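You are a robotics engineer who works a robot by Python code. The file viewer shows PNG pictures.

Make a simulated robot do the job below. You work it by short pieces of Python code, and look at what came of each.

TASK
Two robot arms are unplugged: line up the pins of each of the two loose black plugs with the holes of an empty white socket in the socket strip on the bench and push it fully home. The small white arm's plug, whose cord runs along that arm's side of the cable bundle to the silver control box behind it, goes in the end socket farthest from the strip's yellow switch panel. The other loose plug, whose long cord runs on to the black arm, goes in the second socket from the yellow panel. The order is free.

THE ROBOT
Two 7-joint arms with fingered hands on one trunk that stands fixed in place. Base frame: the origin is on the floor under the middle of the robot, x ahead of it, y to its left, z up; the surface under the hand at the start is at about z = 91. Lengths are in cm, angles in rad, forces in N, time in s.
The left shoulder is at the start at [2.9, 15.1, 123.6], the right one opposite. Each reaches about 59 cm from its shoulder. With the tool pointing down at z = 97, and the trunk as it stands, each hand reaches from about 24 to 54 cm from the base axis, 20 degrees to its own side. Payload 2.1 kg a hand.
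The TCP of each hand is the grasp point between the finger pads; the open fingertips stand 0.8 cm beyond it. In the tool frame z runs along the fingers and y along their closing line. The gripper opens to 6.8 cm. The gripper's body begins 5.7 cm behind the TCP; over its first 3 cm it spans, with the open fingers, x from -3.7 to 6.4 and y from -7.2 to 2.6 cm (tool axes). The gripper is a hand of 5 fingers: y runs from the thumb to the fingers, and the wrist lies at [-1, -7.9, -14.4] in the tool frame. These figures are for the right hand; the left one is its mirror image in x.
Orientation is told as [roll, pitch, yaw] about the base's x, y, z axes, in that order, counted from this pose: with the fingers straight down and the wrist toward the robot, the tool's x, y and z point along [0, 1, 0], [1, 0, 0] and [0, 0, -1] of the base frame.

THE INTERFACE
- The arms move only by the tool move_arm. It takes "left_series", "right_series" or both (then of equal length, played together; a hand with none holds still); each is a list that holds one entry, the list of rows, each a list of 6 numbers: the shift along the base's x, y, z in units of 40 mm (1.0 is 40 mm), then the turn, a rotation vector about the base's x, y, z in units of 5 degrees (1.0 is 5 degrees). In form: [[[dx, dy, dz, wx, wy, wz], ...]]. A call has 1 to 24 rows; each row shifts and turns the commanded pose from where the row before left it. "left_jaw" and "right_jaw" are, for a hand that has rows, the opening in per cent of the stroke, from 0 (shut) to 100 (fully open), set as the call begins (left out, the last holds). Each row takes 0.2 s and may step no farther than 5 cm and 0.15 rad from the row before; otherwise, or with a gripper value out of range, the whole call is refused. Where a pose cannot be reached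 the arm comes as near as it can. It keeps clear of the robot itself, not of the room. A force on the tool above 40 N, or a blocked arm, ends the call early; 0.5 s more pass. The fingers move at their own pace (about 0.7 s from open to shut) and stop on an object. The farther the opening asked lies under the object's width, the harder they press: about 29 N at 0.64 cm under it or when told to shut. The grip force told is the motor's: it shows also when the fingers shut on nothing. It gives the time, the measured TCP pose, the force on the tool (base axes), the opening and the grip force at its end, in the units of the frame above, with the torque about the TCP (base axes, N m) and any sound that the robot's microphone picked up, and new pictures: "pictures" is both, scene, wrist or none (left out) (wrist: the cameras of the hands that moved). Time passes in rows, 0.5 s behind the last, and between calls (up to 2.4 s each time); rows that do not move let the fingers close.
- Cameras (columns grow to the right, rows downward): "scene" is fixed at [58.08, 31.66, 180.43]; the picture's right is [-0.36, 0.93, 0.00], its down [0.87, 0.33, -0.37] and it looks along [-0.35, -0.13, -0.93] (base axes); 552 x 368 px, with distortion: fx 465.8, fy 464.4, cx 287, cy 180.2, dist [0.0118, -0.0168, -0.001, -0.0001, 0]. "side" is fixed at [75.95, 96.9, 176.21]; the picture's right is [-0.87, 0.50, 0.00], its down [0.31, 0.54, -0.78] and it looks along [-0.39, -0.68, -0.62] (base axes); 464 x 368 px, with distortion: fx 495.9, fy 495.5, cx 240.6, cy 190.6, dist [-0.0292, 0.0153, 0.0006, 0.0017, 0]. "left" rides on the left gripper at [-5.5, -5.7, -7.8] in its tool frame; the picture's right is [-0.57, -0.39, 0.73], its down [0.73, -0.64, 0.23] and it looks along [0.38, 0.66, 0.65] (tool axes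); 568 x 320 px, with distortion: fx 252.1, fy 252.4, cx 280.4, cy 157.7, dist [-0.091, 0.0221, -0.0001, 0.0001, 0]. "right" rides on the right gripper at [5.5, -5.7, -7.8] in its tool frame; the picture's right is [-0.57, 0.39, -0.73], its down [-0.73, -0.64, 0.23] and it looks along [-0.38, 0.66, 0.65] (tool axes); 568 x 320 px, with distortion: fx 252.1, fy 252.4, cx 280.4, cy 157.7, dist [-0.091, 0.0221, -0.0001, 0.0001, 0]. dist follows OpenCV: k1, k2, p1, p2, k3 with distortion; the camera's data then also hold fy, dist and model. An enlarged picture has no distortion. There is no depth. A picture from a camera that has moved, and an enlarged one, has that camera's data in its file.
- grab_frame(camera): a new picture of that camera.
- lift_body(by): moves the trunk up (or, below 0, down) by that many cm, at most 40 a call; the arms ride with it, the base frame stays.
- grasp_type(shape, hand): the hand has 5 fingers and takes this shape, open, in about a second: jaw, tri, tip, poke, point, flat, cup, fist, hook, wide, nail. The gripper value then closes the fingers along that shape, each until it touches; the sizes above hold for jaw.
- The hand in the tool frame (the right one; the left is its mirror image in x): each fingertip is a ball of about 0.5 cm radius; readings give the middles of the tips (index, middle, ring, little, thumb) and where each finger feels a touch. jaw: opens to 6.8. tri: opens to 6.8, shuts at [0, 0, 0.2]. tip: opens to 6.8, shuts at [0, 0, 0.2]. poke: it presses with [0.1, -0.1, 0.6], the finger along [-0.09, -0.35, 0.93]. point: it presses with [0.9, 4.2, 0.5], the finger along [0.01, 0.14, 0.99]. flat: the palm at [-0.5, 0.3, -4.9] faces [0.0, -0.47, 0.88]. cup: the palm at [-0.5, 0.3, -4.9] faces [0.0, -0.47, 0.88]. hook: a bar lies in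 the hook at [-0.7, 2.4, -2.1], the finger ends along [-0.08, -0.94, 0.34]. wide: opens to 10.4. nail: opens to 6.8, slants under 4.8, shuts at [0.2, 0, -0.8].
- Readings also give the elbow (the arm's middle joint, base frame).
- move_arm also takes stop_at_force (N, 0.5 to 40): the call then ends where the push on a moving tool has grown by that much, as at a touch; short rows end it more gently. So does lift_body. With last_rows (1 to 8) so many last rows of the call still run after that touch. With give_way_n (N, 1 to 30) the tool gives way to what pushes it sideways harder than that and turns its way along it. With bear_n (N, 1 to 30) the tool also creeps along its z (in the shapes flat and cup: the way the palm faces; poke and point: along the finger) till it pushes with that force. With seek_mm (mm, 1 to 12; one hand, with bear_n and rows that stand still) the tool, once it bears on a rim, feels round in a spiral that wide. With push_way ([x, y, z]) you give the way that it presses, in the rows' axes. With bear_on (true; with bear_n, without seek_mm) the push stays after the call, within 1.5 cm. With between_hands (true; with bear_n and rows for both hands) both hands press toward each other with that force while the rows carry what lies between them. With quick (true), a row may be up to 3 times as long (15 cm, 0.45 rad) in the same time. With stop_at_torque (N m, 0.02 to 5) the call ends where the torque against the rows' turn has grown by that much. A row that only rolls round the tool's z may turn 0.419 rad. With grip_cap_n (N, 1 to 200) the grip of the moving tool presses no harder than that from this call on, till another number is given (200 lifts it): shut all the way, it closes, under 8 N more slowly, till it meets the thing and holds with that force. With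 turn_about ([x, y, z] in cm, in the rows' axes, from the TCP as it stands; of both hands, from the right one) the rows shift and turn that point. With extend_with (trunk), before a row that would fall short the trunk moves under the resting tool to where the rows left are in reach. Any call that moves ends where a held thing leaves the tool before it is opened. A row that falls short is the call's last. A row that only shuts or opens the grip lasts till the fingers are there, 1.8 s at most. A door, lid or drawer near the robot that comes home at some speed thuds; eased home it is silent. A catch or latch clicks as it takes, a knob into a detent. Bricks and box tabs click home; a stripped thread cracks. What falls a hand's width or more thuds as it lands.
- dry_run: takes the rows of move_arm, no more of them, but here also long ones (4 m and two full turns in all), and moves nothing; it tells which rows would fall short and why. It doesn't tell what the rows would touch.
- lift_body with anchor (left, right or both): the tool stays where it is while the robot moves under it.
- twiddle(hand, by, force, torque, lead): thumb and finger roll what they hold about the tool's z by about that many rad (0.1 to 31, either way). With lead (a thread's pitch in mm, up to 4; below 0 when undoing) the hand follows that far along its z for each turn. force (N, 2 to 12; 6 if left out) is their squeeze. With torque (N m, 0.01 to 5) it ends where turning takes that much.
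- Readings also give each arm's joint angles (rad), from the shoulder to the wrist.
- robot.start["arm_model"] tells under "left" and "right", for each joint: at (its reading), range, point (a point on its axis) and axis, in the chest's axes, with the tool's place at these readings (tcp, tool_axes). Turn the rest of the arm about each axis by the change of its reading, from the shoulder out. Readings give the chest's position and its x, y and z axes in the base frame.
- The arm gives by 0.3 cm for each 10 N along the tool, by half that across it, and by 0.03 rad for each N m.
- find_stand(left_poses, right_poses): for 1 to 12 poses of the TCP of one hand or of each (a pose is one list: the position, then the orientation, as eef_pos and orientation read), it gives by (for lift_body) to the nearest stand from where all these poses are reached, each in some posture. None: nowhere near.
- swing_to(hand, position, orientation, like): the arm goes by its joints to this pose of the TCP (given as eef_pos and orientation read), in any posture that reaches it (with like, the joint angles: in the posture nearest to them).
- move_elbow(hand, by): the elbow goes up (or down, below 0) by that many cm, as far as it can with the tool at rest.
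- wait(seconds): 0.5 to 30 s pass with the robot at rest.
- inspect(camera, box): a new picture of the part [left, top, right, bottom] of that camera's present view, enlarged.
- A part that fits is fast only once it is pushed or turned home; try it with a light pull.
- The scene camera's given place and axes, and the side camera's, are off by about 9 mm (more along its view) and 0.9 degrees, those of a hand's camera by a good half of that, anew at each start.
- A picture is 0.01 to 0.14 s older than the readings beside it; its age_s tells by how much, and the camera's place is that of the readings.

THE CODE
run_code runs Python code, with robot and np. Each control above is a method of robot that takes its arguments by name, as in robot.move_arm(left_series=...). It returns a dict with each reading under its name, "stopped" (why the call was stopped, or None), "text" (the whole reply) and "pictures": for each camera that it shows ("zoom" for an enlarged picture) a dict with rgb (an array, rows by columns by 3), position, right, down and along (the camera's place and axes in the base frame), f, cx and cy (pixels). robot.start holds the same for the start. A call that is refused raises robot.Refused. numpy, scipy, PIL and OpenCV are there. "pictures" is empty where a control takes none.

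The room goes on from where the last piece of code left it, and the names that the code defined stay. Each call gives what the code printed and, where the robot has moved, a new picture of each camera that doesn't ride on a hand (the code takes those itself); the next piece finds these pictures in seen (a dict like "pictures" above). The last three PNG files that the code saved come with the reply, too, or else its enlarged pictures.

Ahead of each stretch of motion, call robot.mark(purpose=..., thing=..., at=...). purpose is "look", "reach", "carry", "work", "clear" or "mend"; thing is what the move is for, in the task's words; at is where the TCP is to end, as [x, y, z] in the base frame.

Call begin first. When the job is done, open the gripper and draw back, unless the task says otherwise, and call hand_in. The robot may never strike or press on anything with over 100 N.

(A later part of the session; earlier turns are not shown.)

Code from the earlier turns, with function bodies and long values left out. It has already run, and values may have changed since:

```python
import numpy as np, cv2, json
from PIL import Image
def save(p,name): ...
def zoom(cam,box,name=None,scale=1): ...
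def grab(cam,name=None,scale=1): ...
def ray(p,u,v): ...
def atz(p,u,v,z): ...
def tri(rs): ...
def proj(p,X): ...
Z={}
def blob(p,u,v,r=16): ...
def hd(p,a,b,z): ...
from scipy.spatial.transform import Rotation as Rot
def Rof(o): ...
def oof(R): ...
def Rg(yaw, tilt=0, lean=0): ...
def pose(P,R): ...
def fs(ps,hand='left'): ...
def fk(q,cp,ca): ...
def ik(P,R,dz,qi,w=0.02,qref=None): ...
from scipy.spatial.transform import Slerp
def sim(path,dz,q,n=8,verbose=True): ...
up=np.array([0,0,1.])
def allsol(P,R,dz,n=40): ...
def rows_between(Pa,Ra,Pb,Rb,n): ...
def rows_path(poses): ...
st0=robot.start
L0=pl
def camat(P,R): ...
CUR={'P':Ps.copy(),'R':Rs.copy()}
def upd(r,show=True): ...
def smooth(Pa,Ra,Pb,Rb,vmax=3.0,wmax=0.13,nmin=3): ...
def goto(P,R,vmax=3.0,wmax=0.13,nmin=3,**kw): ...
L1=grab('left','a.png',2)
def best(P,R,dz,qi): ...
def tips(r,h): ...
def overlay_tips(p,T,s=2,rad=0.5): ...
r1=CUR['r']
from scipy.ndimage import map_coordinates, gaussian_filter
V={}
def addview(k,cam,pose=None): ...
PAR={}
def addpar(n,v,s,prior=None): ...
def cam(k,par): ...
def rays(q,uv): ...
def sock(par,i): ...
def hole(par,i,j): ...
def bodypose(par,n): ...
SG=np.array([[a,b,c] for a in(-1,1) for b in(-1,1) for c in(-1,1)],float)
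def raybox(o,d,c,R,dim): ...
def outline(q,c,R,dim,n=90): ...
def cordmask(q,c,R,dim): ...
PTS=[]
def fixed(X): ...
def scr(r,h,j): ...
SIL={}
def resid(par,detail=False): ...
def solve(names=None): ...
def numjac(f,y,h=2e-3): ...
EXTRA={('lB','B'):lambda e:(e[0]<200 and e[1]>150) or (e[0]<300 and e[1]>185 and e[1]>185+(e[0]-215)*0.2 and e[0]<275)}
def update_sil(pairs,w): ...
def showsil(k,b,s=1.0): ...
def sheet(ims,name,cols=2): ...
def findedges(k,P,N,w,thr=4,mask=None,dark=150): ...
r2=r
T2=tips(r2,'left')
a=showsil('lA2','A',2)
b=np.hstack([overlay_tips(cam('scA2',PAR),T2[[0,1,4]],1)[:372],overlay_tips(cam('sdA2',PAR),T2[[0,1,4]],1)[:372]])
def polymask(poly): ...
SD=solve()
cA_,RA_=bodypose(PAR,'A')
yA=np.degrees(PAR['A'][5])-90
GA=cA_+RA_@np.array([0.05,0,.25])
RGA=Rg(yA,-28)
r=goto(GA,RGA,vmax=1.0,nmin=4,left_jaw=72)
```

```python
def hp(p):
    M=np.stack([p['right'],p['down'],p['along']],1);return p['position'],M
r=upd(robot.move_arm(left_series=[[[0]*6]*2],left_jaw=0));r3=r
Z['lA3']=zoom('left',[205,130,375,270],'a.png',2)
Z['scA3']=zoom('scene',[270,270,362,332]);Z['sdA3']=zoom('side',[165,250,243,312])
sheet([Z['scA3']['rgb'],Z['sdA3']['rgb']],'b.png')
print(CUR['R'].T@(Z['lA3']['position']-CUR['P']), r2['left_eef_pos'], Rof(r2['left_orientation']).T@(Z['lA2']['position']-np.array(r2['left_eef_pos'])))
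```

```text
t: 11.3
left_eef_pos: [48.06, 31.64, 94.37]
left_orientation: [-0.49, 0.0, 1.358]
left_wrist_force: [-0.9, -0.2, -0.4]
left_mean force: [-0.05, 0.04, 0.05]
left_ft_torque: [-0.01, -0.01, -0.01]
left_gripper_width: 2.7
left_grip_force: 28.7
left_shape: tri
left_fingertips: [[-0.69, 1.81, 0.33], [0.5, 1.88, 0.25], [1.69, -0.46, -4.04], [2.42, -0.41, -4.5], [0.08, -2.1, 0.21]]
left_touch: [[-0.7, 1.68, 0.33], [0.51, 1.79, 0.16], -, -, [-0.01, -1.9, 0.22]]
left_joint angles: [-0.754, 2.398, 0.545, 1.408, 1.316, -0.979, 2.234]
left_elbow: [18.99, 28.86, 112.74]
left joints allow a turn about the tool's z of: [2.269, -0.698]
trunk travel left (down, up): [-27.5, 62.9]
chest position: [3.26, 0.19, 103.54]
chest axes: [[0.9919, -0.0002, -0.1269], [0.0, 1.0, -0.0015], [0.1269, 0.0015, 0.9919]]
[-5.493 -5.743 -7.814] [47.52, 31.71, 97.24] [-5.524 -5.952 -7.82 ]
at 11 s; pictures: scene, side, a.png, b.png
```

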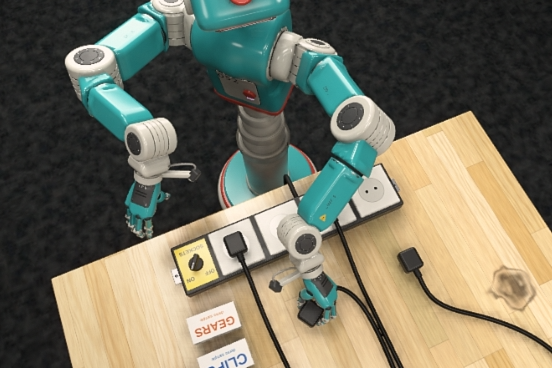

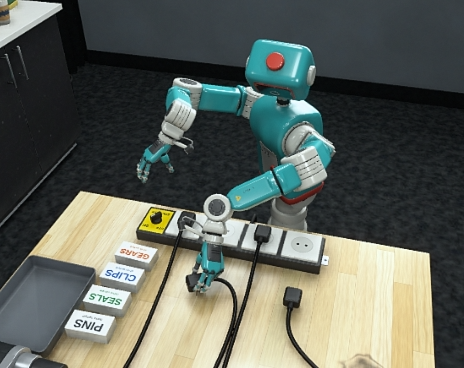

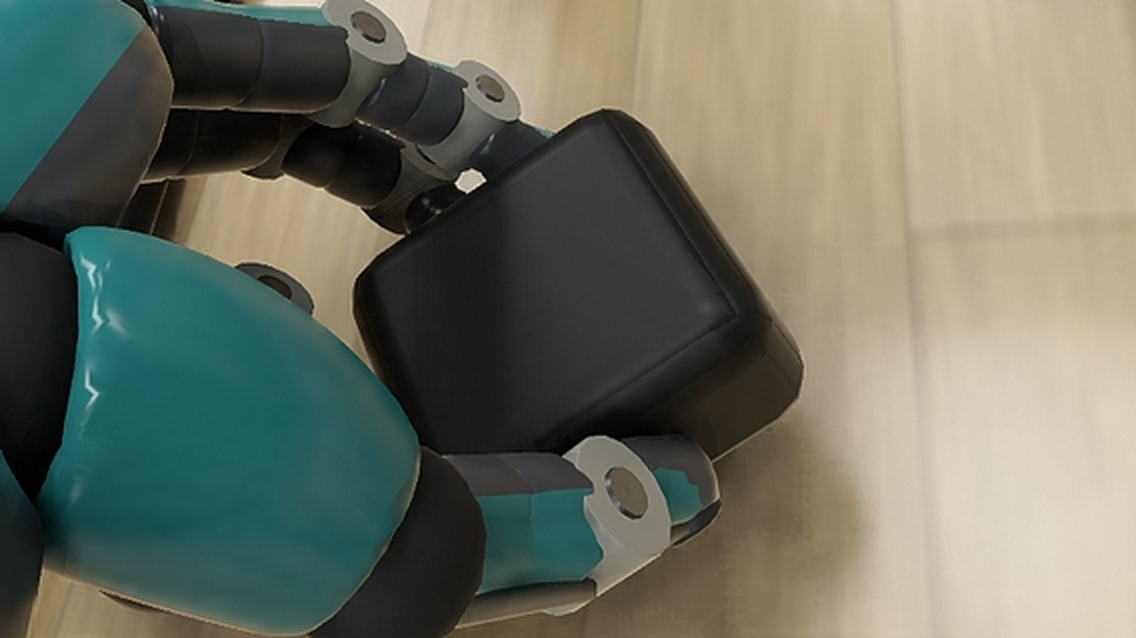

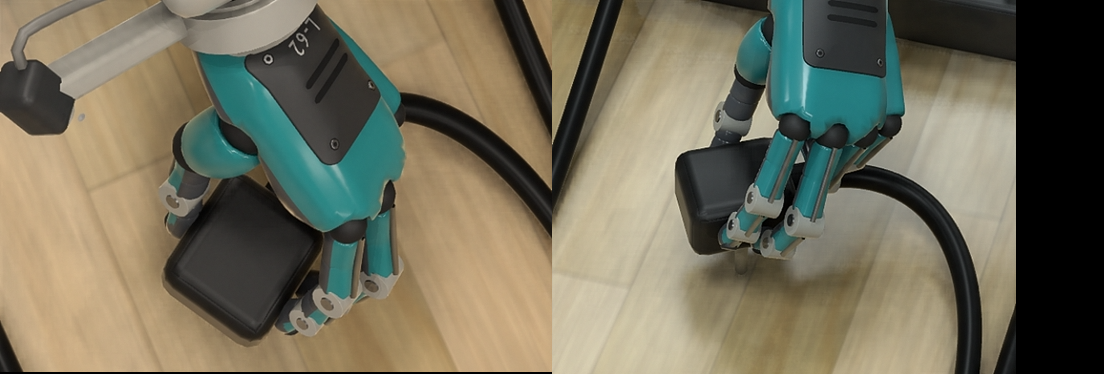

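```python
addpar('p3',np.zeros(6),[.05,.05,.05,.002,.002,.002]);addview('lA3','left','p3');addview('scA3','scene');addview('sdA3','side')
addpar('A3',PAR['A'].copy(),[5,5,5,.3,.3,1]);PAR['A3'][1]-=.15
EXTRA[('lA3','A3')]=polymask([(0,0),(280,0),(278,68),(200,122),(190,150),(186,170),(230,200),(365,215),(365,320),(0,320)])
EXTRA[('scA3','A3')]=polymask([(150,150),(260,100),(400,150),(400,372),(268,372),(268,300),(300,240),(240,200),(190,245),(150,245)])
EXTRA[('sdA3','A3')]=polymask([(155,100),(350,100),(350,300),(165,300),(165,225),(205,160),(155,155)])
pr3=[('lA3','A3'),('scA3','A3'),('sdA3','A3')]
for w in(.35,.2,.1):
    update_sil(pr3,w);SD=solve(['A3','p3'])
print(PAR['A3'],SD['A3'],PAR['p3'],{k:v for k,v in resid(PAR,True).items() if k in pr3})
sheet([showsil(*p) for p in pr3],'a.png')
def toolpose(p):
    # tool pose from the reported (nominal) hand-camera pose
    M=np.stack([p['right'],p['down'],p['along']],1);U,_,Wt=np.linalg.svd(M);M=U@Wt;R=M@RCN.T;return p['position']-R@CPN,R
Ms=[];Cs=[]
for rr,p in [(st0,L0),(r1,L1),(r2,Z['lA2']),(r3,Z['lA3'])]:
    R=Rof(rr['left_orientation']);Ms.append(R.T@np.stack([p['right'],p['down'],p['along']],1));Cs.append(R.T@(p['position']-np.array(rr['left_eef_pos'])))
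RCN=Rot.from_matrix(np.array(Ms)).mean().as_matrix();CPN=np.array([-5.5,-5.73,-7.8]);print(np.array(Cs),RCN.T)
P3,R3=toolpose(Z['lA3']);c,R=bodypose(PAR,'A3');print(P3,'plug in tool',R3.T@(c-P3),(R3.T@R).T)
```

```text
[48.082 31.517 94.072  0.006  0.07   2.907] [0.015 0.021 0.042 0.034 0.025 0.011] [ 0.042  0.028 -0.006 -0.     0.001 -0.   ] {('lA3', 'A3'): (26, np.float64(-0.0), np.float64(0.008)), ('scA3', 'A3'): (25, np.float64(-0.003), np.float64(0.024)), ('sdA3', 'A3'): (27, np.float64(-0.001), np.float64(0.008))}
[[-5.554 -5.857 -7.697]
 [-5.543 -5.77  -7.873]
 [-5.524 -5.952 -7.82 ]
 [-5.493 -5.743 -7.814]] [[-0.566 -0.386  0.728]
 [ 0.733 -0.641  0.23 ]
 [ 0.378  0.664  0.646]]
[48.051 31.627 94.378] plug in tool [ 0.097 -0.102  0.294] [[ 0.912  0.023 -0.409]
 [ 0.018 -1.    -0.017]
 [-0.41   0.008 -0.912]]
at 11 s; pictures: a.png
```

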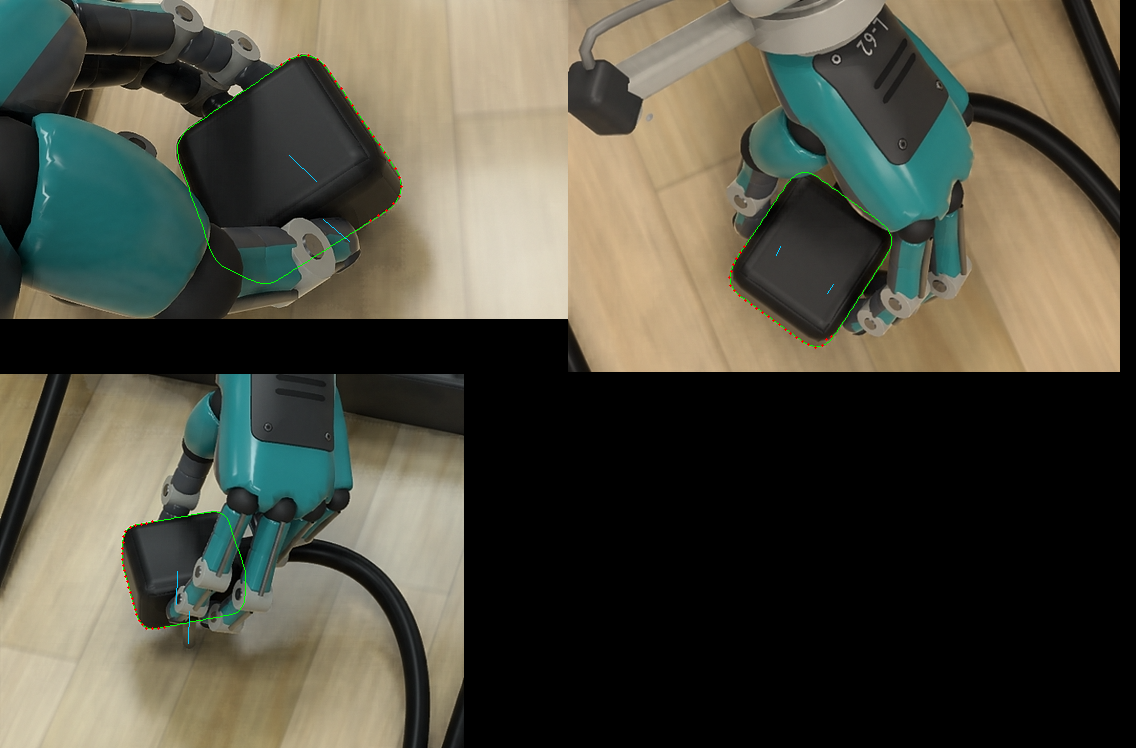

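```python
cT=R3.T@(c-P3);RT=R3.T@R   # plug in tool
PINL=1.9
def tool_for(i,gap,cT,RT,off=(0,0)):
    s,e,f=sock(PAR,i);Rp=np.stack([f,e,up],1);cp=s+up*(gap+PINL+PAR['dim'][2])+off[0]*f+off[1]*e
    Rt=Rp@RT.T;return cp-Rt@cT,Rt
def bez(Ps_,s):
    Ps_=[np.array(p,float) for p in Ps_]
    while len(Ps_)>1:Ps_=[a+(b-a)*s for a,b in zip(Ps_[:-1],Ps_[1:])]
    return Ps_[0]
def ramp(n,k=3.):
    w=np.minimum(1,np.minimum(np.arange(n)+1,n-np.arange(n))/k);return np.r_[0,np.cumsum(w)/w.sum()]
def arc(ctrl,Ra,Rb,n,lead=0,tail=0):
    ss=np.linspace(0,1,200);C=np.array([bez(ctrl,s) for s in ss]);Ls=np.r_[0,np.cumsum(np.linalg.norm(np.diff(C,axis=0),axis=1))];Ls/=Ls[-1]
    u=ramp(n);ur=np.r_[np.zeros(lead),ramp(n-lead-tail),np.ones(tail)];sl=Slerp([0,1],Rot.from_matrix([Ra,Rb]))
    poses=[(bez(ctrl,np.interp(a,Ls,ss)),sl(min(b,1)).as_matrix()) for a,b in zip(u,ur)]
    rows=rows_path(poses);A=np.array(rows);print('max step %.2f cm %.3f rad'%(4*np.linalg.norm(A[:,:3],axis=1).max(),np.radians(5*np.linalg.norm(A[:,3:],axis=1).max())))
    return rows,poses
Ph,Rh=tool_for(2,1.0,cT,RT);print(Ph,oof(Rh))
rows,poses=arc([P3,P3+[0,0,7.5],Ph+[4,3,2.5],Ph],R3,Rh,21,lead=2)
print(np.array([p for p,_ in poses]).round(1).tolist())
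dr=robot.dry_run(left_series=[rows]);print(dr['text'])
if dr['text'].startswith('every row'):
    robot.mark(purpose='carry',thing="the black arm's plug to the second socket from the yellow panel",at=[float(x) for x in tool_for(2,-PINL,cT,RT)[0]])
    r=upd(robot.move_arm(left_series=[rows]));r4=r
    grab('left','a.png',2)
```

```text
[35.476 21.074 99.259] [-0.422 -0.008 -0.763]
max step 1.06 cm 0.125 rad
[[48.1, 31.6, 94.4], [48.0, 31.6, 94.7], [48.0, 31.6, 95.4], [47.8, 31.4, 96.5], [47.5, 31.1, 97.4], [47.0, 30.7, 98.2], [46.4, 30.2, 98.9], [45.7, 29.6, 99.5], [45.0, 29.0, 100.0], [44.2, 28.3, 100.3], [43.4, 27.6, 100.5], [42.7, 27.0, 100.7], [41.9, 26.3, 100.8], [41.0, 25.6, 100.8], [40.2, 24.9, 100.8], [39.4, 24.2, 100.7], [38.6, 23.6, 100.5], [37.8, 22.9, 100.3], [37.0, 22.3, 100.0], [36.2, 21.7, 99.7], [35.7, 21.3, 99.4], [35.5, 21.1, 99.3]]
every row is in reach
left fingertips at the last pose, as now bent (base frame): [[36.3, 19.2, 99.3], [37.2, 20.1, 98.8], [37.2, 23.6, 102.2], [37.9, 24.3, 102.4], [33.9, 22.4, 99.0]]
t: 16.0
left_eef_pos: [35.44, 21.04, 99.2]
left_orientation: [-0.422, -0.013, -0.763]
left_wrist_force: [0.2, 0.8, -1.0]
left_ft_torque: [0.01, -0.02, 0.12]
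left_gripper_width: 2.08
left_grip_force: 29.3
left_shape: tri
left_fingertips: [[-0.46, 1.92, 0.18], [0.6, 1.6, 0.31], [1.59, -0.34, -4.27], [2.36, -0.3, -4.72], [-0.96, -2.11, 0.19]]
left_touch: [[-0.65, 1.85, 0.19], [0.49, 1.42, 0.31], -, -, [-0.8, -1.92, 0.21]]
left_joint angles: [-0.737, 1.99, 0.988, 1.48, 2.487, -1.262, -0.433]
left_elbow: [13.77, 34.6, 109.29]
left joints allow a turn about the tool's z of: [1.047, -2.443]
trunk travel left (down, up): [-27.5, 62.9]
chest position: [3.27, 0.29, 103.42]
chest axes: [[0.9919, -0.0003, -0.1267], [0.0, 1.0, -0.0021], [0.1267, 0.0021, 0.9919]]
at 16 s; pictures: scene, side, a.png
```

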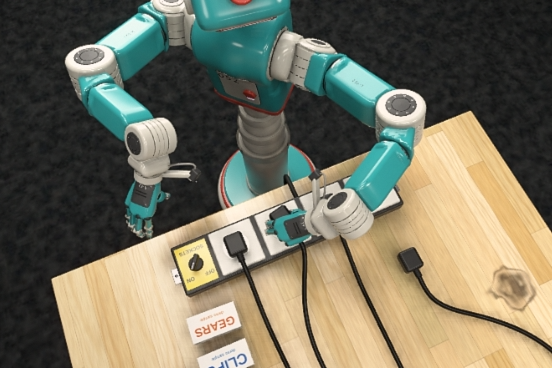

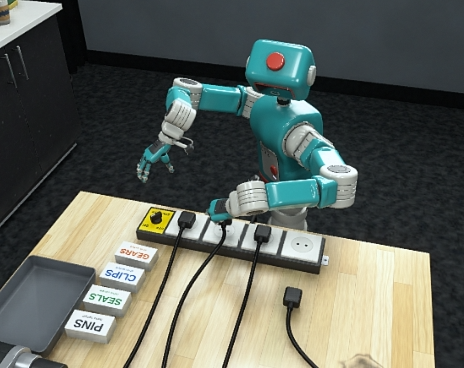

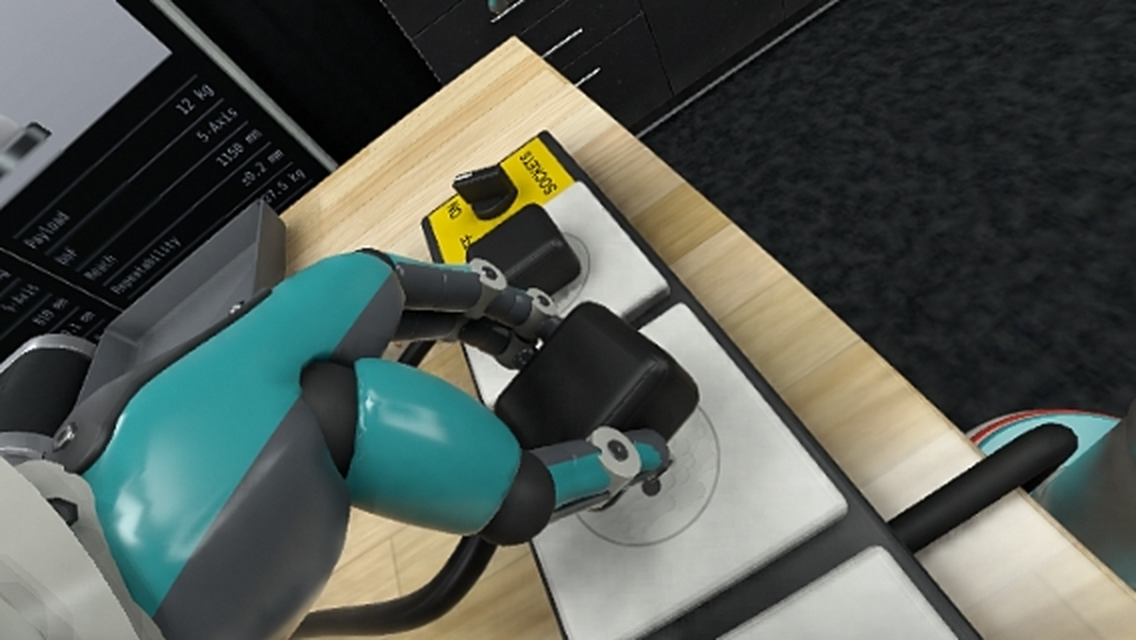

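```python
Z['lA4']=zoom('left',[215,135,385,285],'a.png',2)
Z['scA4']=zoom('scene',[240,195,332,257]);Z['sdA4']=zoom('side',[185,192,263,254])
sheet([cv2.resize(Z['scA4']['rgb'],None,fx=1.5,fy=1.5,interpolation=cv2.INTER_CUBIC),cv2.resize(Z['sdA4']['rgb'],None,fx=1.5,fy=1.5,interpolation=cv2.INTER_CUBIC)],'b.png')
grab('right','c.png',2)
```

```text
at 20 s; pictures: a.png, b.png, c.png
```

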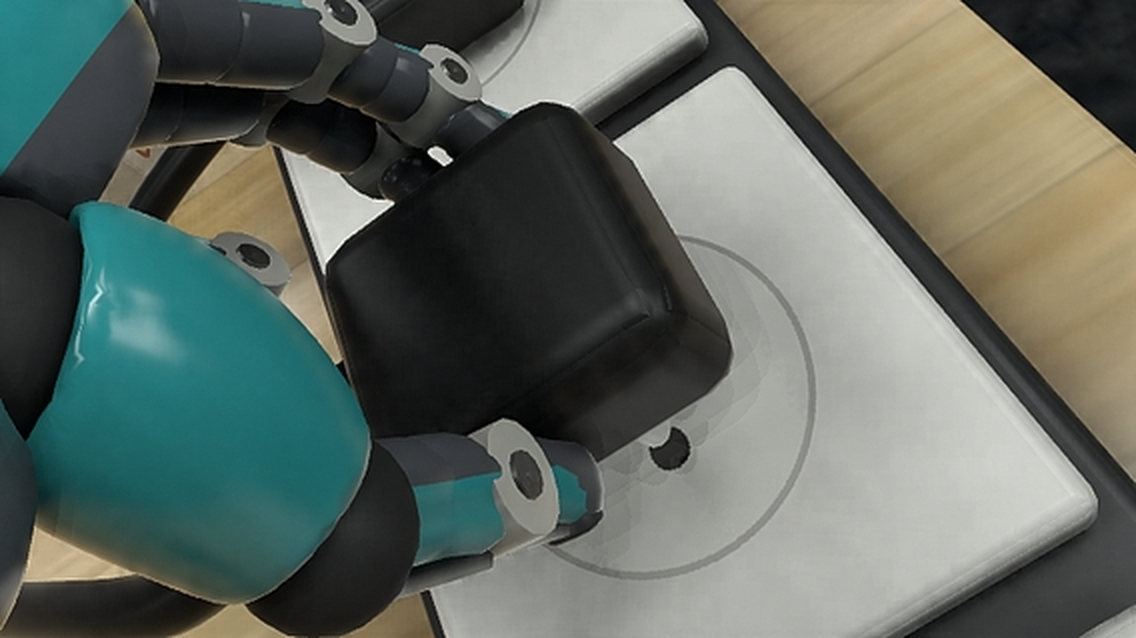

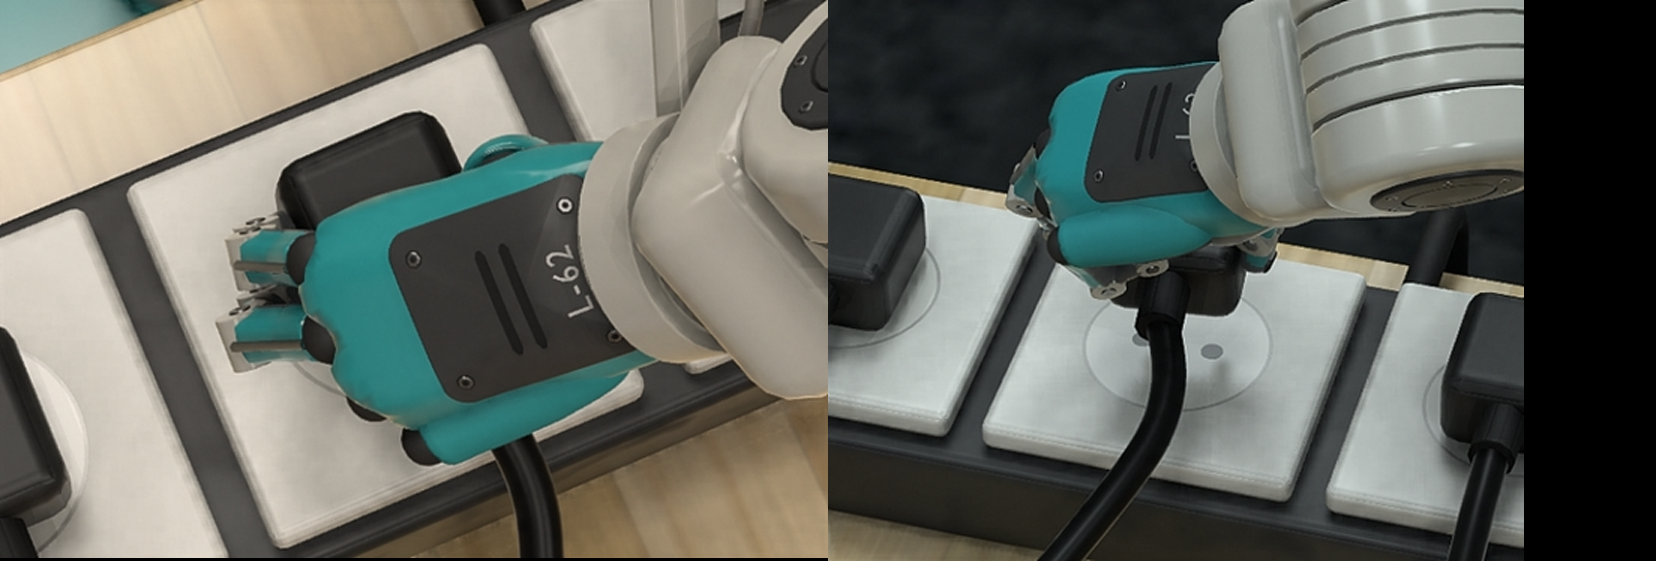

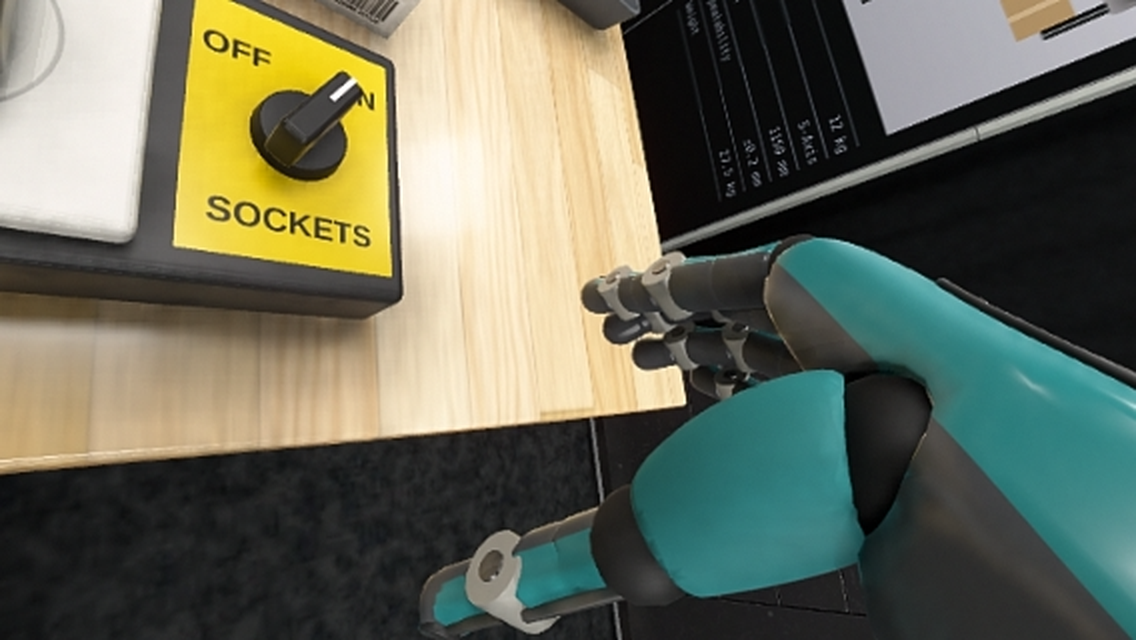

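```python
addpar('p4',np.zeros(6),[.08,.08,.08,.003,.003,.003]);addview('lA4','left','p4');addview('scA4','scene');addview('sdA4','side')
P4,R4=toolpose(Z['lA4']);print(P4,oof(R4))
Rp=Rot.from_euler('z',10,degrees=True).as_matrix()@R4@RT
addpar('A4',np.r_[P4+R4@cT,Rot.from_matrix(Rp).as_euler('xyz')],[5,5,5,.5,.5,1])
def ring(par,i,n=72,r=None):
    s,e,f=sock(par,i);a=np.linspace(0,2*np.pi,n,endpoint=False);return s+(r or par['strip'][6])*(np.outer(np.cos(a),f)+np.outer(np.sin(a),e))
def showall(k,b,i,s=2):
    im=showsil(k,b,s);q=cam(k,PAR)
    for u in proj(q,ring(PAR,i,48)):cv2.circle(im,tuple(((u+.5)*s).astype(int)),1,(255,0,255),-1)
    for j in(0,1):cv2.circle(im,tuple(((proj(q,hole(PAR,i,j))[0]+.5)*s).astype(int)),2,(255,0,255),-1)
    return im
Image.fromarray(showall('lA4','A4',2)).save('a.png');sheet([showall('scA4','A4',2,1.5),showall('sdA4','A4',2,1.5)],'b.png')
```

```text
[35.501 20.985 99.155] [-0.423 -0.013 -0.759]
at 20 s; pictures: a.png, b.png
```

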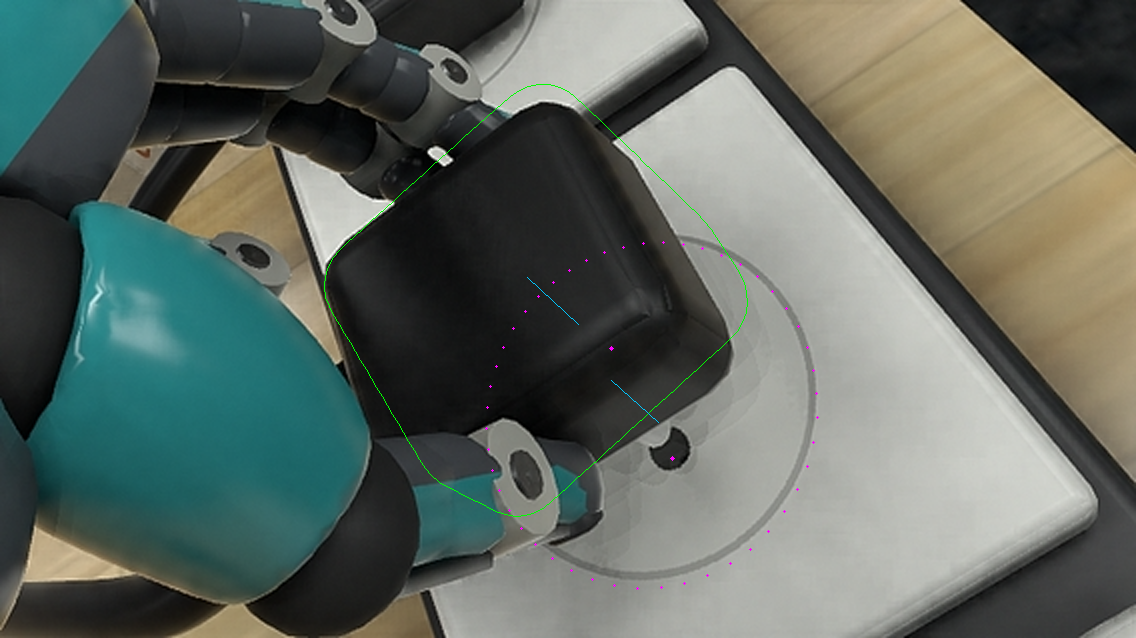

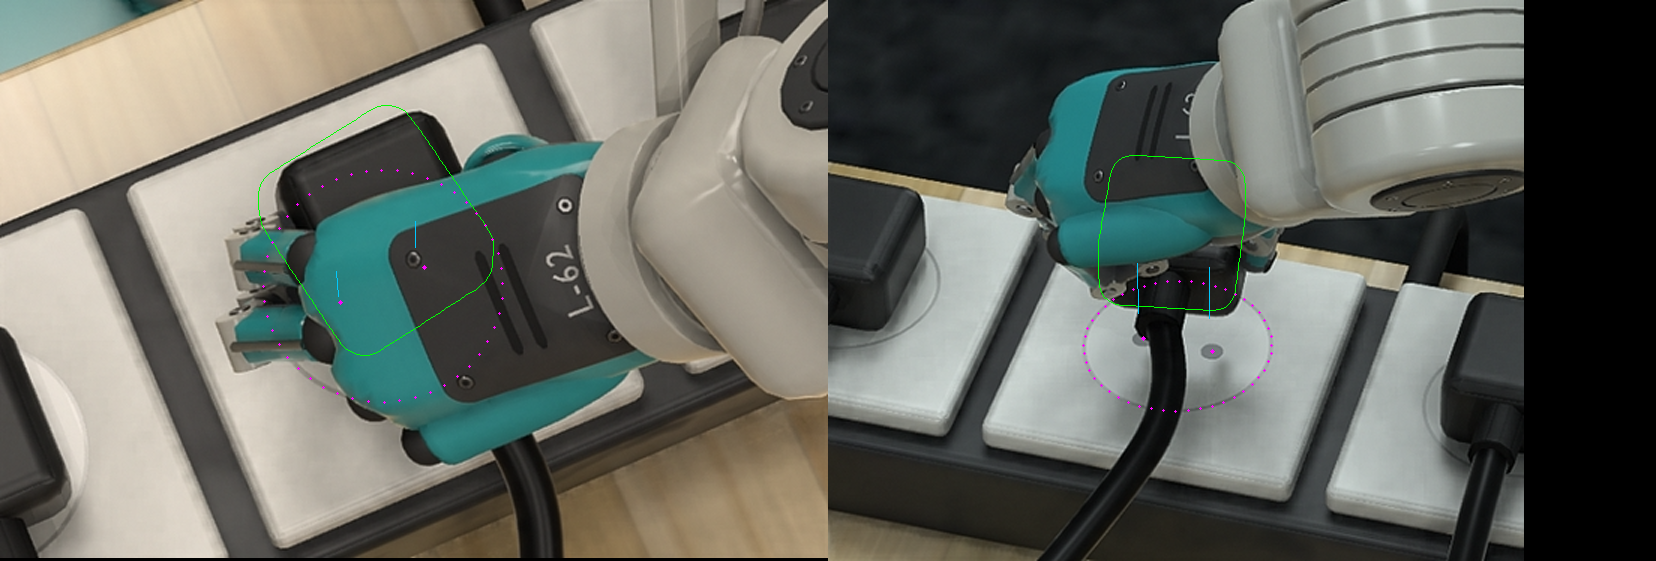

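```python
RINGS={}
def findring(k,i,w=.2,mask=None):
    q=cam(k,PAR);g=V[k]['g'];r0=PAR['strip'][6];rr=np.linspace(r0-w,r0+w,41);S=np.array([proj(q,ring(PAR,i,60,r)) for r in rr]);out=[]
    for a in range(60):
        xy=S[:,a]
        if xy.min()<1 or xy[:,0].max()>g.shape[1]-2 or xy[:,1].max()>g.shape[0]-2:continue
        f=map_coordinates(g,[xy[:,1],xy[:,0]],order=1)
        if f.min()<90 or abs(f[0]-f[-1])>30:continue
        d=np.linspace(f[:3].mean(),f[-3:].mean(),41)-f;j=np.argmax(d)
        if d[j]<8 or j<5 or j>35:continue
        ww=np.clip(d-d[j]*.5,0,None);ww[:max(j-8,0)]=0;ww[j+9:]=0;e=ww@xy/ww.sum()
        if mask is not None and mask(e):continue
        out.append(e)
    RINGS[(k,i)]=np.array(out).reshape(-1,2)
_res0=resid
def resid(par,detail=False):
    base=_res0(par,detail);res=[]
    for (k,i),uv in RINGS.items():
        if len(uv)==0:continue
        o,d=rays(cam(k,par),uv);s,_,_=sock(par,i);X=o+d*((s[2]-o[2])/d[:,2])[:,None];e=np.linalg.norm(X-s,axis=1)-par['strip'][6];res.append(e/.04)
        if detail:base[(k,i)]=(len(e),round(e.mean(),3),round(e.std(),3))
    return base if detail else np.concatenate([base]+res)
for k in['sc2','sc4','sd2','sd4','l2','l4']:findring(k,int(k[-1]))
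findring('lA4',2,.3);findring('sdA4',2)
PTS.append(('lA4',lambda par:hole(par,2,1),(335,224),.03))
addpar('pin',[1.68],[.15])  # centre of the pin's round end below the body
def pintip(b,j):
    def f(par):
        c,R=bodypose(par,b);return c+R@np.array([0,(j-.5)*par['strip'][5],-par['dim'][2]-par['pin'][0]])
    return f
PTS.append(('lA4',pintip('A4',1),(327,215.5),.05))
PTS.append(('sdA',pintip('A',0),(191,215),.05))
man={'lA4':[(545,102),(575,110),(630,158),(680,245),(728,335),(731,365),(715,388),(650,428),(610,453),(330,262),(345,243),(380,213),(470,148),(340,345)],
     'scA4':[(277,195),(282,172),(295,158),(350,136),(410,112),(433,117),(448,142),(460,165)],
     'sdA4':[(1244-828,280),(1238-828,305),(1225-828,316),(1195-828,312),(1125-828,305),(1114-828,298)]}
SIL[('lA4','A4')]=np.array(man['lA4'])/2-.25;SIL[('scA4','A4')]=np.array(man['scA4'])/1.5-.17;SIL[('sdA4','A4')]=np.array(man['sdA4'])/1.5-.17
solve(['A4','p4'])
EXTRA[('lA4','A4')]=polymask([(0,0),(258,0),(258,60),(200,105),(190,98),(150,100),(120,160),(175,178),(185,215),(300,222),(305,320),(0,320)])
EXTRA[('scA4','A4')]=polymask([(0,140),(200,140),(305,112),(552,100),(552,372),(0,372)])
EXTRA[('sdA4','A4')]=polymask([(0,0),(464,0),(464,184),(200,184),(190,196),(0,196)])
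pr4=[('lA4','A4'),('scA4','A4'),('sdA4','A4')]
update_sil(pr4,.1);SD=solve()
for n in['left','strip','A4','dim','p4','pin']:print(n,PAR[n],SD[n])
print({k:v for k,v in resid(PAR,True).items() if (isinstance(k,tuple) and '4' in k[0]) or k=='lA4'})
def report(b,i):
    s,e,f=sock(PAR,i);F=np.stack([f,e,up],1);c,R=bodypose(PAR,b)
    print('plug angles vs socket (roll,pitch,yaw deg)',Rot.from_matrix(F.T@R).as_euler('xyz',degrees=True),'centre',F.T@(c-s))
    for j in(0,1):print('  pin tip',j,F.T@(c+R@np.array([0,(j-.5)*PAR['strip'][5],-PAR['dim'][2]-PINL])-hole(PAR,i,j)))
    print('  bottom corners above face',np.array([(c+R@(sg*PAR['dim'][:3]))[2]-s[2] for sg in SG if sg[2]<0]))
report('A4',2)
Image.fromarray(showall('lA4','A4',2)).save('a.png');sheet([showall('scA4','A4',2,1.5),showall('sdA4','A4',2,1.5)],'b.png')
```

```text
left [ 0.067  0.077 -1.229  0.002 -0.002  0.007] [0.056 0.058 0.061 0.002 0.002 0.002]
strip [35.375 21.1   94.871  0.784  9.302  1.899  2.481] [0.036 0.035 0.079 0.001 0.013 0.009 0.004]
A4 [35.335 21.356 98.949  0.029  0.051  0.833] [0.037 0.035 0.08  0.031 0.02  0.015]
dim [1.972 1.775 1.184 0.596] [0.007 0.006 0.016 0.02 ]
p4 [ 0.01   0.008 -0.066 -0.003 -0.     0.001] [0.055 0.058 0.062 0.003 0.003 0.003]
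pin [1.717] [0.078]
{'lA4': [array([-0.013,  0.002]), array([-0.003,  0.13 ])], ('lA4', 'A4'): (36, np.float64(-0.004), np.float64(0.048)), ('scA4', 'A4'): (26, np.float64(-0.001), np.float64(0.033)), ('sdA4', 'A4'): (13, np.float64(-0.003), np.float64(0.039)), ('sc4', 4): (60, np.float64(-0.005), np.float64(0.002)), ('sd4', 4): (60, np.float64(-0.006), np.float64(0.003)), ('l4', 4): (60, np.float64(0.0), np.float64(0.002)), ('lA4', 2): (33, np.float64(0.002), np.float64(0.029)), ('sdA4', 2): (41, np.float64(0.015), np.float64(0.011))}
plug angles vs socket (roll,pitch,yaw deg) [1.68  2.934 2.8  ] centre [0.153 0.21  4.078]
  pin tip 0 [0.036 0.294 0.971]
  pin tip 1 [-0.054  0.291  1.027]
  bottom corners above face [2.945 3.049 2.743 2.847]
at 20 s; pictures: a.png, b.png
```

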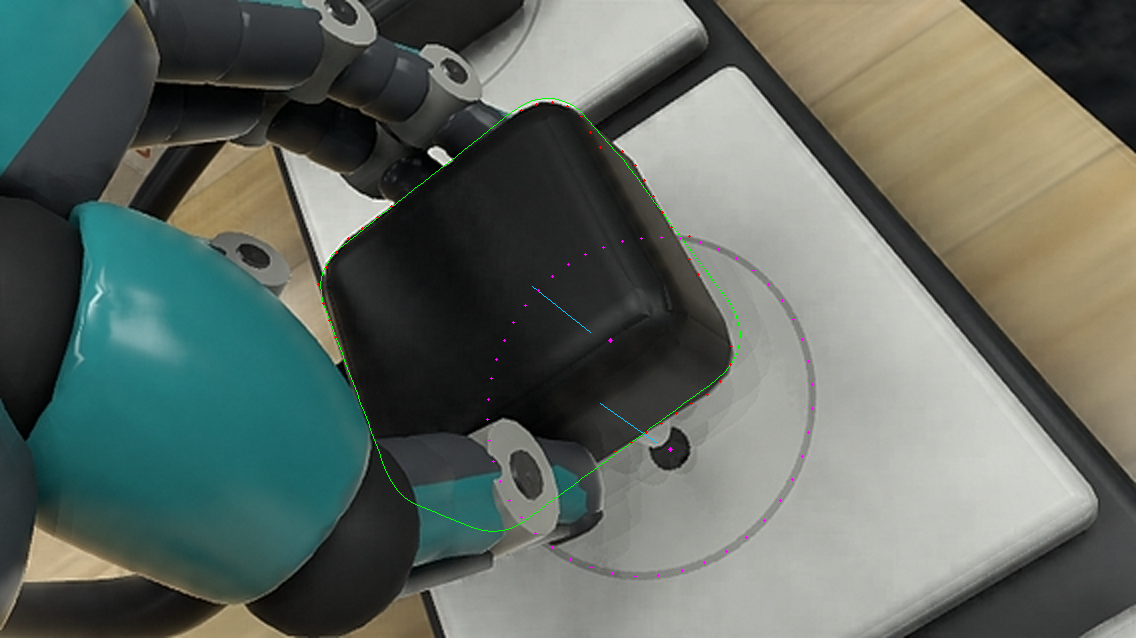

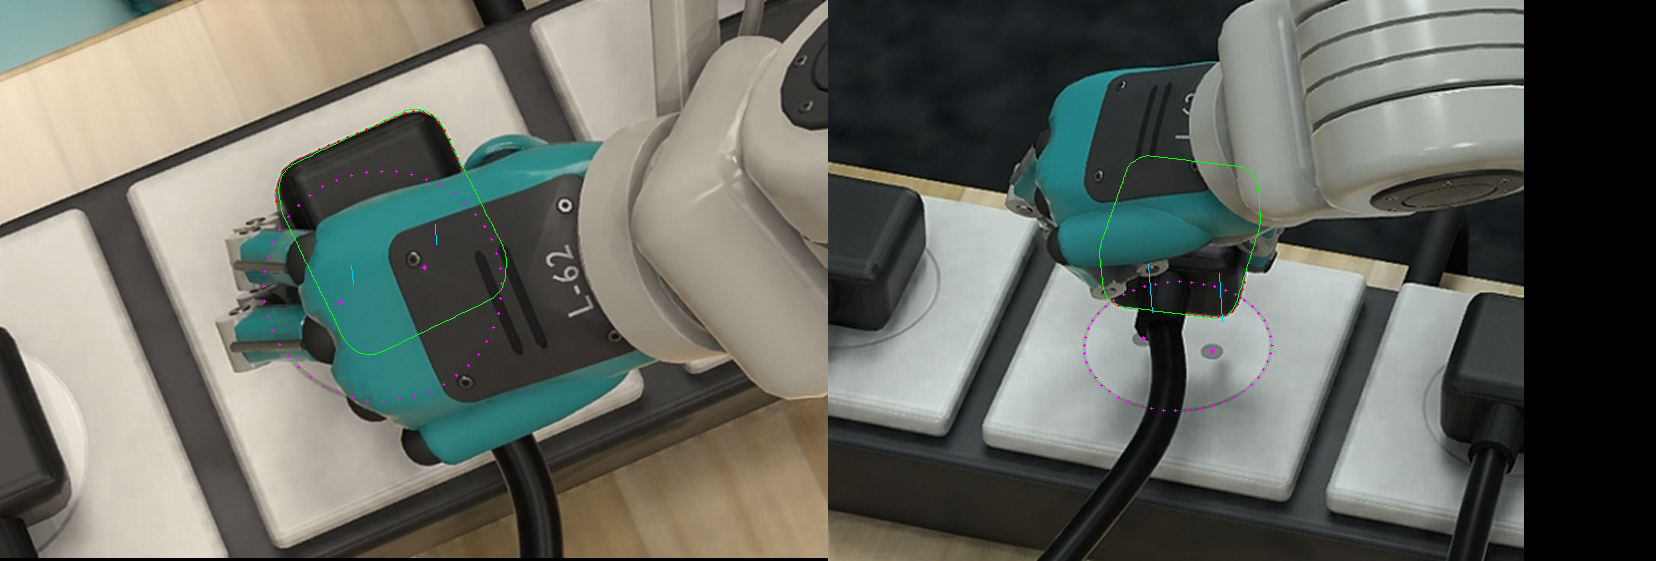

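```python
m0=EXTRA[('lA4','A4')];m1=polymask([(285,50),(310,50),(310,76),(285,76)]);m2=polymask([(336,112),(360,112),(360,124),(336,124)]);m3=polymask([(316,208),(340,208),(340,226),(316,226)])
EXTRA[('lA4','A4')]=lambda e:m0(e) or m1(e) or m2(e) or m3(e)
def update_sil(pairs,w,n=110):
    for k,b in pairs:
        q=cam(k,PAR);c,R=bodypose(PAR,b);P,N=outline(q,c,R,PAR['dim'],n);m=cordmask(q,c,R,PAR['dim']);x=EXTRA.get((k,b),lambda e:False)
        wp=max(2.,w*q['f']/((c-q['position'])@q['along']))
        SIL[(k,b)]=findedges(k,P,N,wp,mask=lambda e:m(e) or x(e),thr=THR.get(k,4))
THR={'lA4':15}
for w in(.25,.12):
    update_sil(pr4,w);SD=solve(['A4','p4']);report('A4',2)
print(PAR['p4'],SD['A4'])
print({k:v for k,v in resid(PAR,True).items() if (isinstance(k,tuple) and 'A4' in k[0]) or k=='lA4'})
Image.fromarray(showall('lA4','A4',2)).save('a.png');sheet([showall('scA4','A4',2,1.5),showall('sdA4','A4',2,1.5)],'b.png')
```

```text
plug angles vs socket (roll,pitch,yaw deg) [4.779 2.846 1.102] centre [0.168 0.207 4.088]
  pin tip 0 [0.025 0.464 0.94 ]
  pin tip 1 [-0.004  0.457  1.098]
  bottom corners above face [2.86  3.155 2.664 2.96 ]
plug angles vs socket (roll,pitch,yaw deg) [5.547 2.967 0.92 ] centre [0.169 0.209 4.089]
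  pin tip 0 [0.016 0.509 0.932]
  pin tip 1 [-0.005  0.5    1.115]
  bottom corners above face [2.843 3.186 2.639 2.982]
[ 0.042  0.005 -0.039 -0.004 -0.001  0.001] [0.012 0.015 0.028 0.026 0.016 0.011]
{'lA4': [array([-0.022,  0.002]), array([0.009, 0.304])], ('lA4', 'A4'): (51, np.float64(-0.004), np.float64(0.037)), ('scA4', 'A4'): (41, np.float64(0.011), np.float64(0.034)), ('sdA4', 'A4'): (21, np.float64(0.019), np.float64(0.049)), ('lA4', 2): (33, np.float64(0.003), np.float64(0.028)), ('sdA4', 2): (41, np.float64(0.015), np.float64(0.011))}
at 20 s; pictures: a.png, b.png
```

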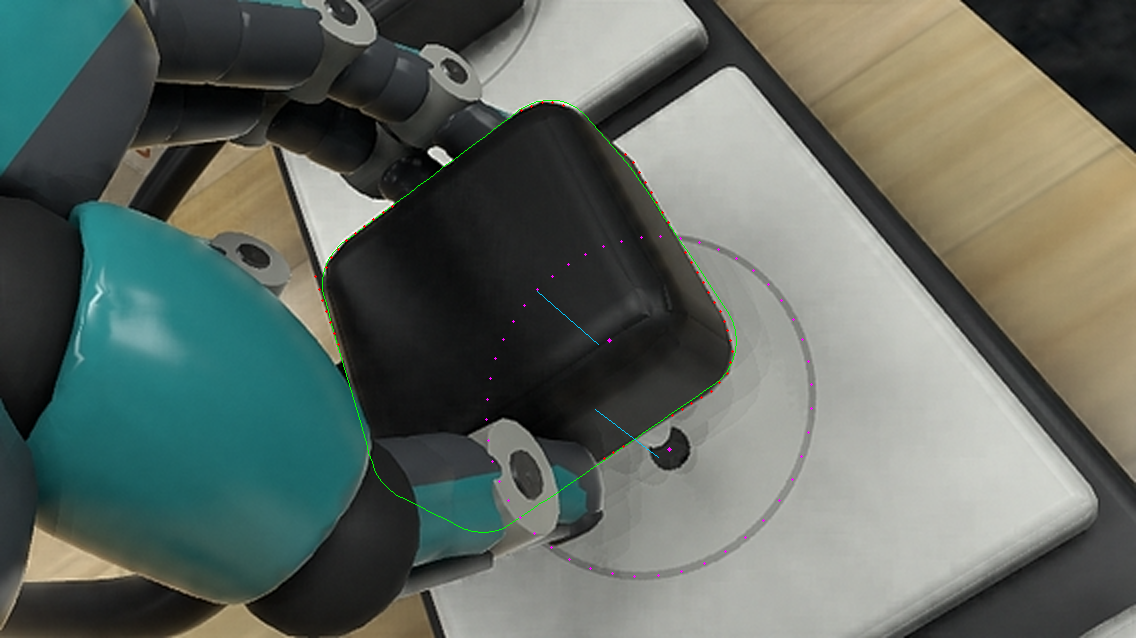

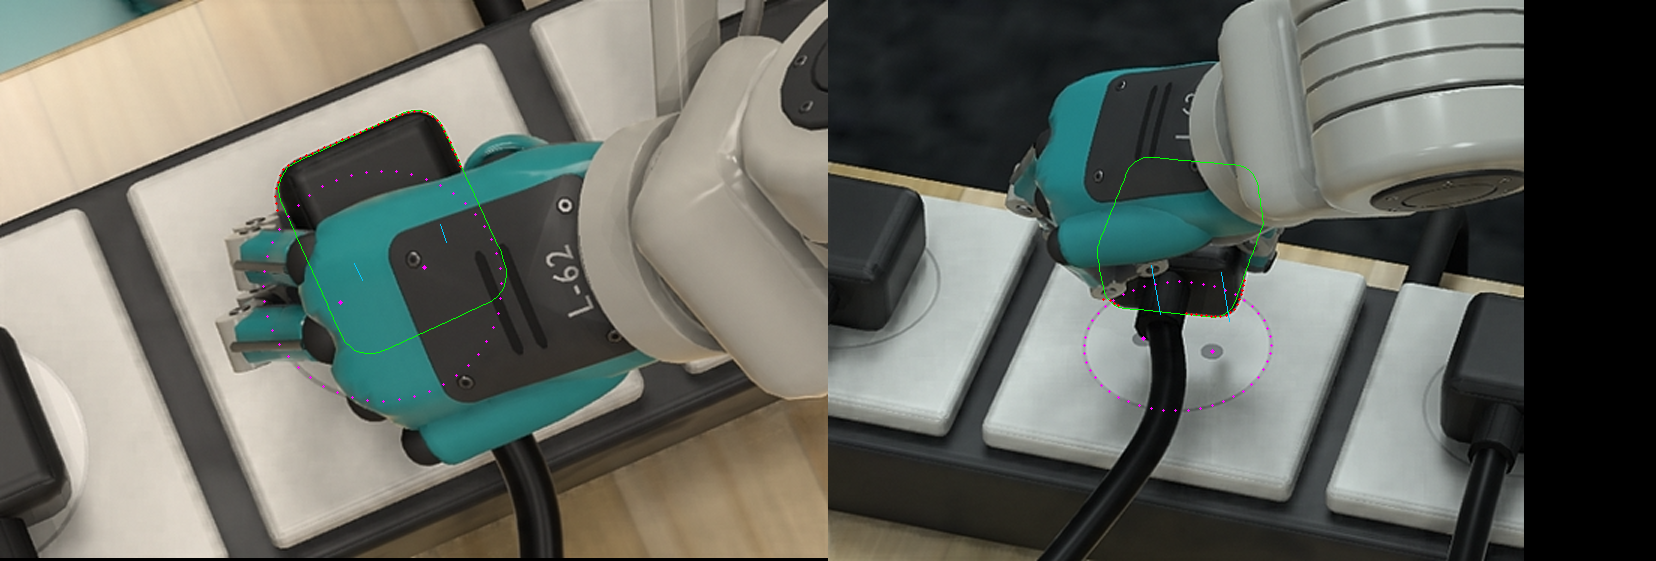

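```python
n1=zoom('left',[215,135,385,285]);n2=zoom('scene',[240,195,332,257]);n3=zoom('side',[185,192,263,254])
for a,b in[(n1,Z['lA4']),(n2,Z['scA4']),(n3,Z['sdA4'])]:
    print(np.abs(a['rgb'].astype(float)-b['rgb']).mean(),a['position']-b['position'],a['f'],b['f'],a['cx'],a['cy'])
sheet([np.clip(128+3*(a['rgb'].astype(float)-b['rgb']),0,255).astype(np.uint8) for a,b in[(n1,Z['lA4']),(n2,Z['scA4']),(n3,Z['sdA4'])]],'a.png')
o,d=rays(cam('lA4',PAR),RINGS[('lA4',2)]);s,e,f=sock(PAR,2);X=o+d*((s[2]-o[2])/d[:,2])[:,None]
print(np.c_[np.degrees(np.arctan2((X-s)@e,(X-s)@f)),np.linalg.norm(X-s,axis=1)].round(2).tolist())
n4=zoom('left',[280,200,374,253],'b.png',2)
```

```text
19.66178050539391 [ 0.02 -0.02  0.01] 518.6 518.6 241.4 47.3
5.3662196119682095 [0. 0. 0.] 2791.5 2791.5 281.9 -89.3
6.0447899379187415 [0. 0. 0.] 2946.2 2946.2 330.9 -5.9
[[20.49, 2.62], [26.52, 2.4], [38.02, 2.48], [43.77, 2.47], [49.51, 2.47], [55.23, 2.48], [60.94, 2.48], [66.64, 2.48], [72.34, 2.48], [78.03, 2.48], [83.72, 2.47], [89.42, 2.48], [95.12, 2.47], [100.83, 2.48], [106.55, 2.48], [112.29, 2.48], [118.05, 2.48], [123.82, 2.49], [129.62, 2.49], [135.44, 2.48], [141.29, 2.49], [147.17, 2.49], [153.07, 2.49], [159.01, 2.49], [164.99, 2.49], [170.99, 2.49], [177.04, 2.49], [-176.89, 2.49], [-170.78, 2.49], [-164.64, 2.49], [-158.47, 2.49], [-152.27, 2.49], [-146.04, 2.49]]
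at 23 s; pictures: a.png, b.png
```

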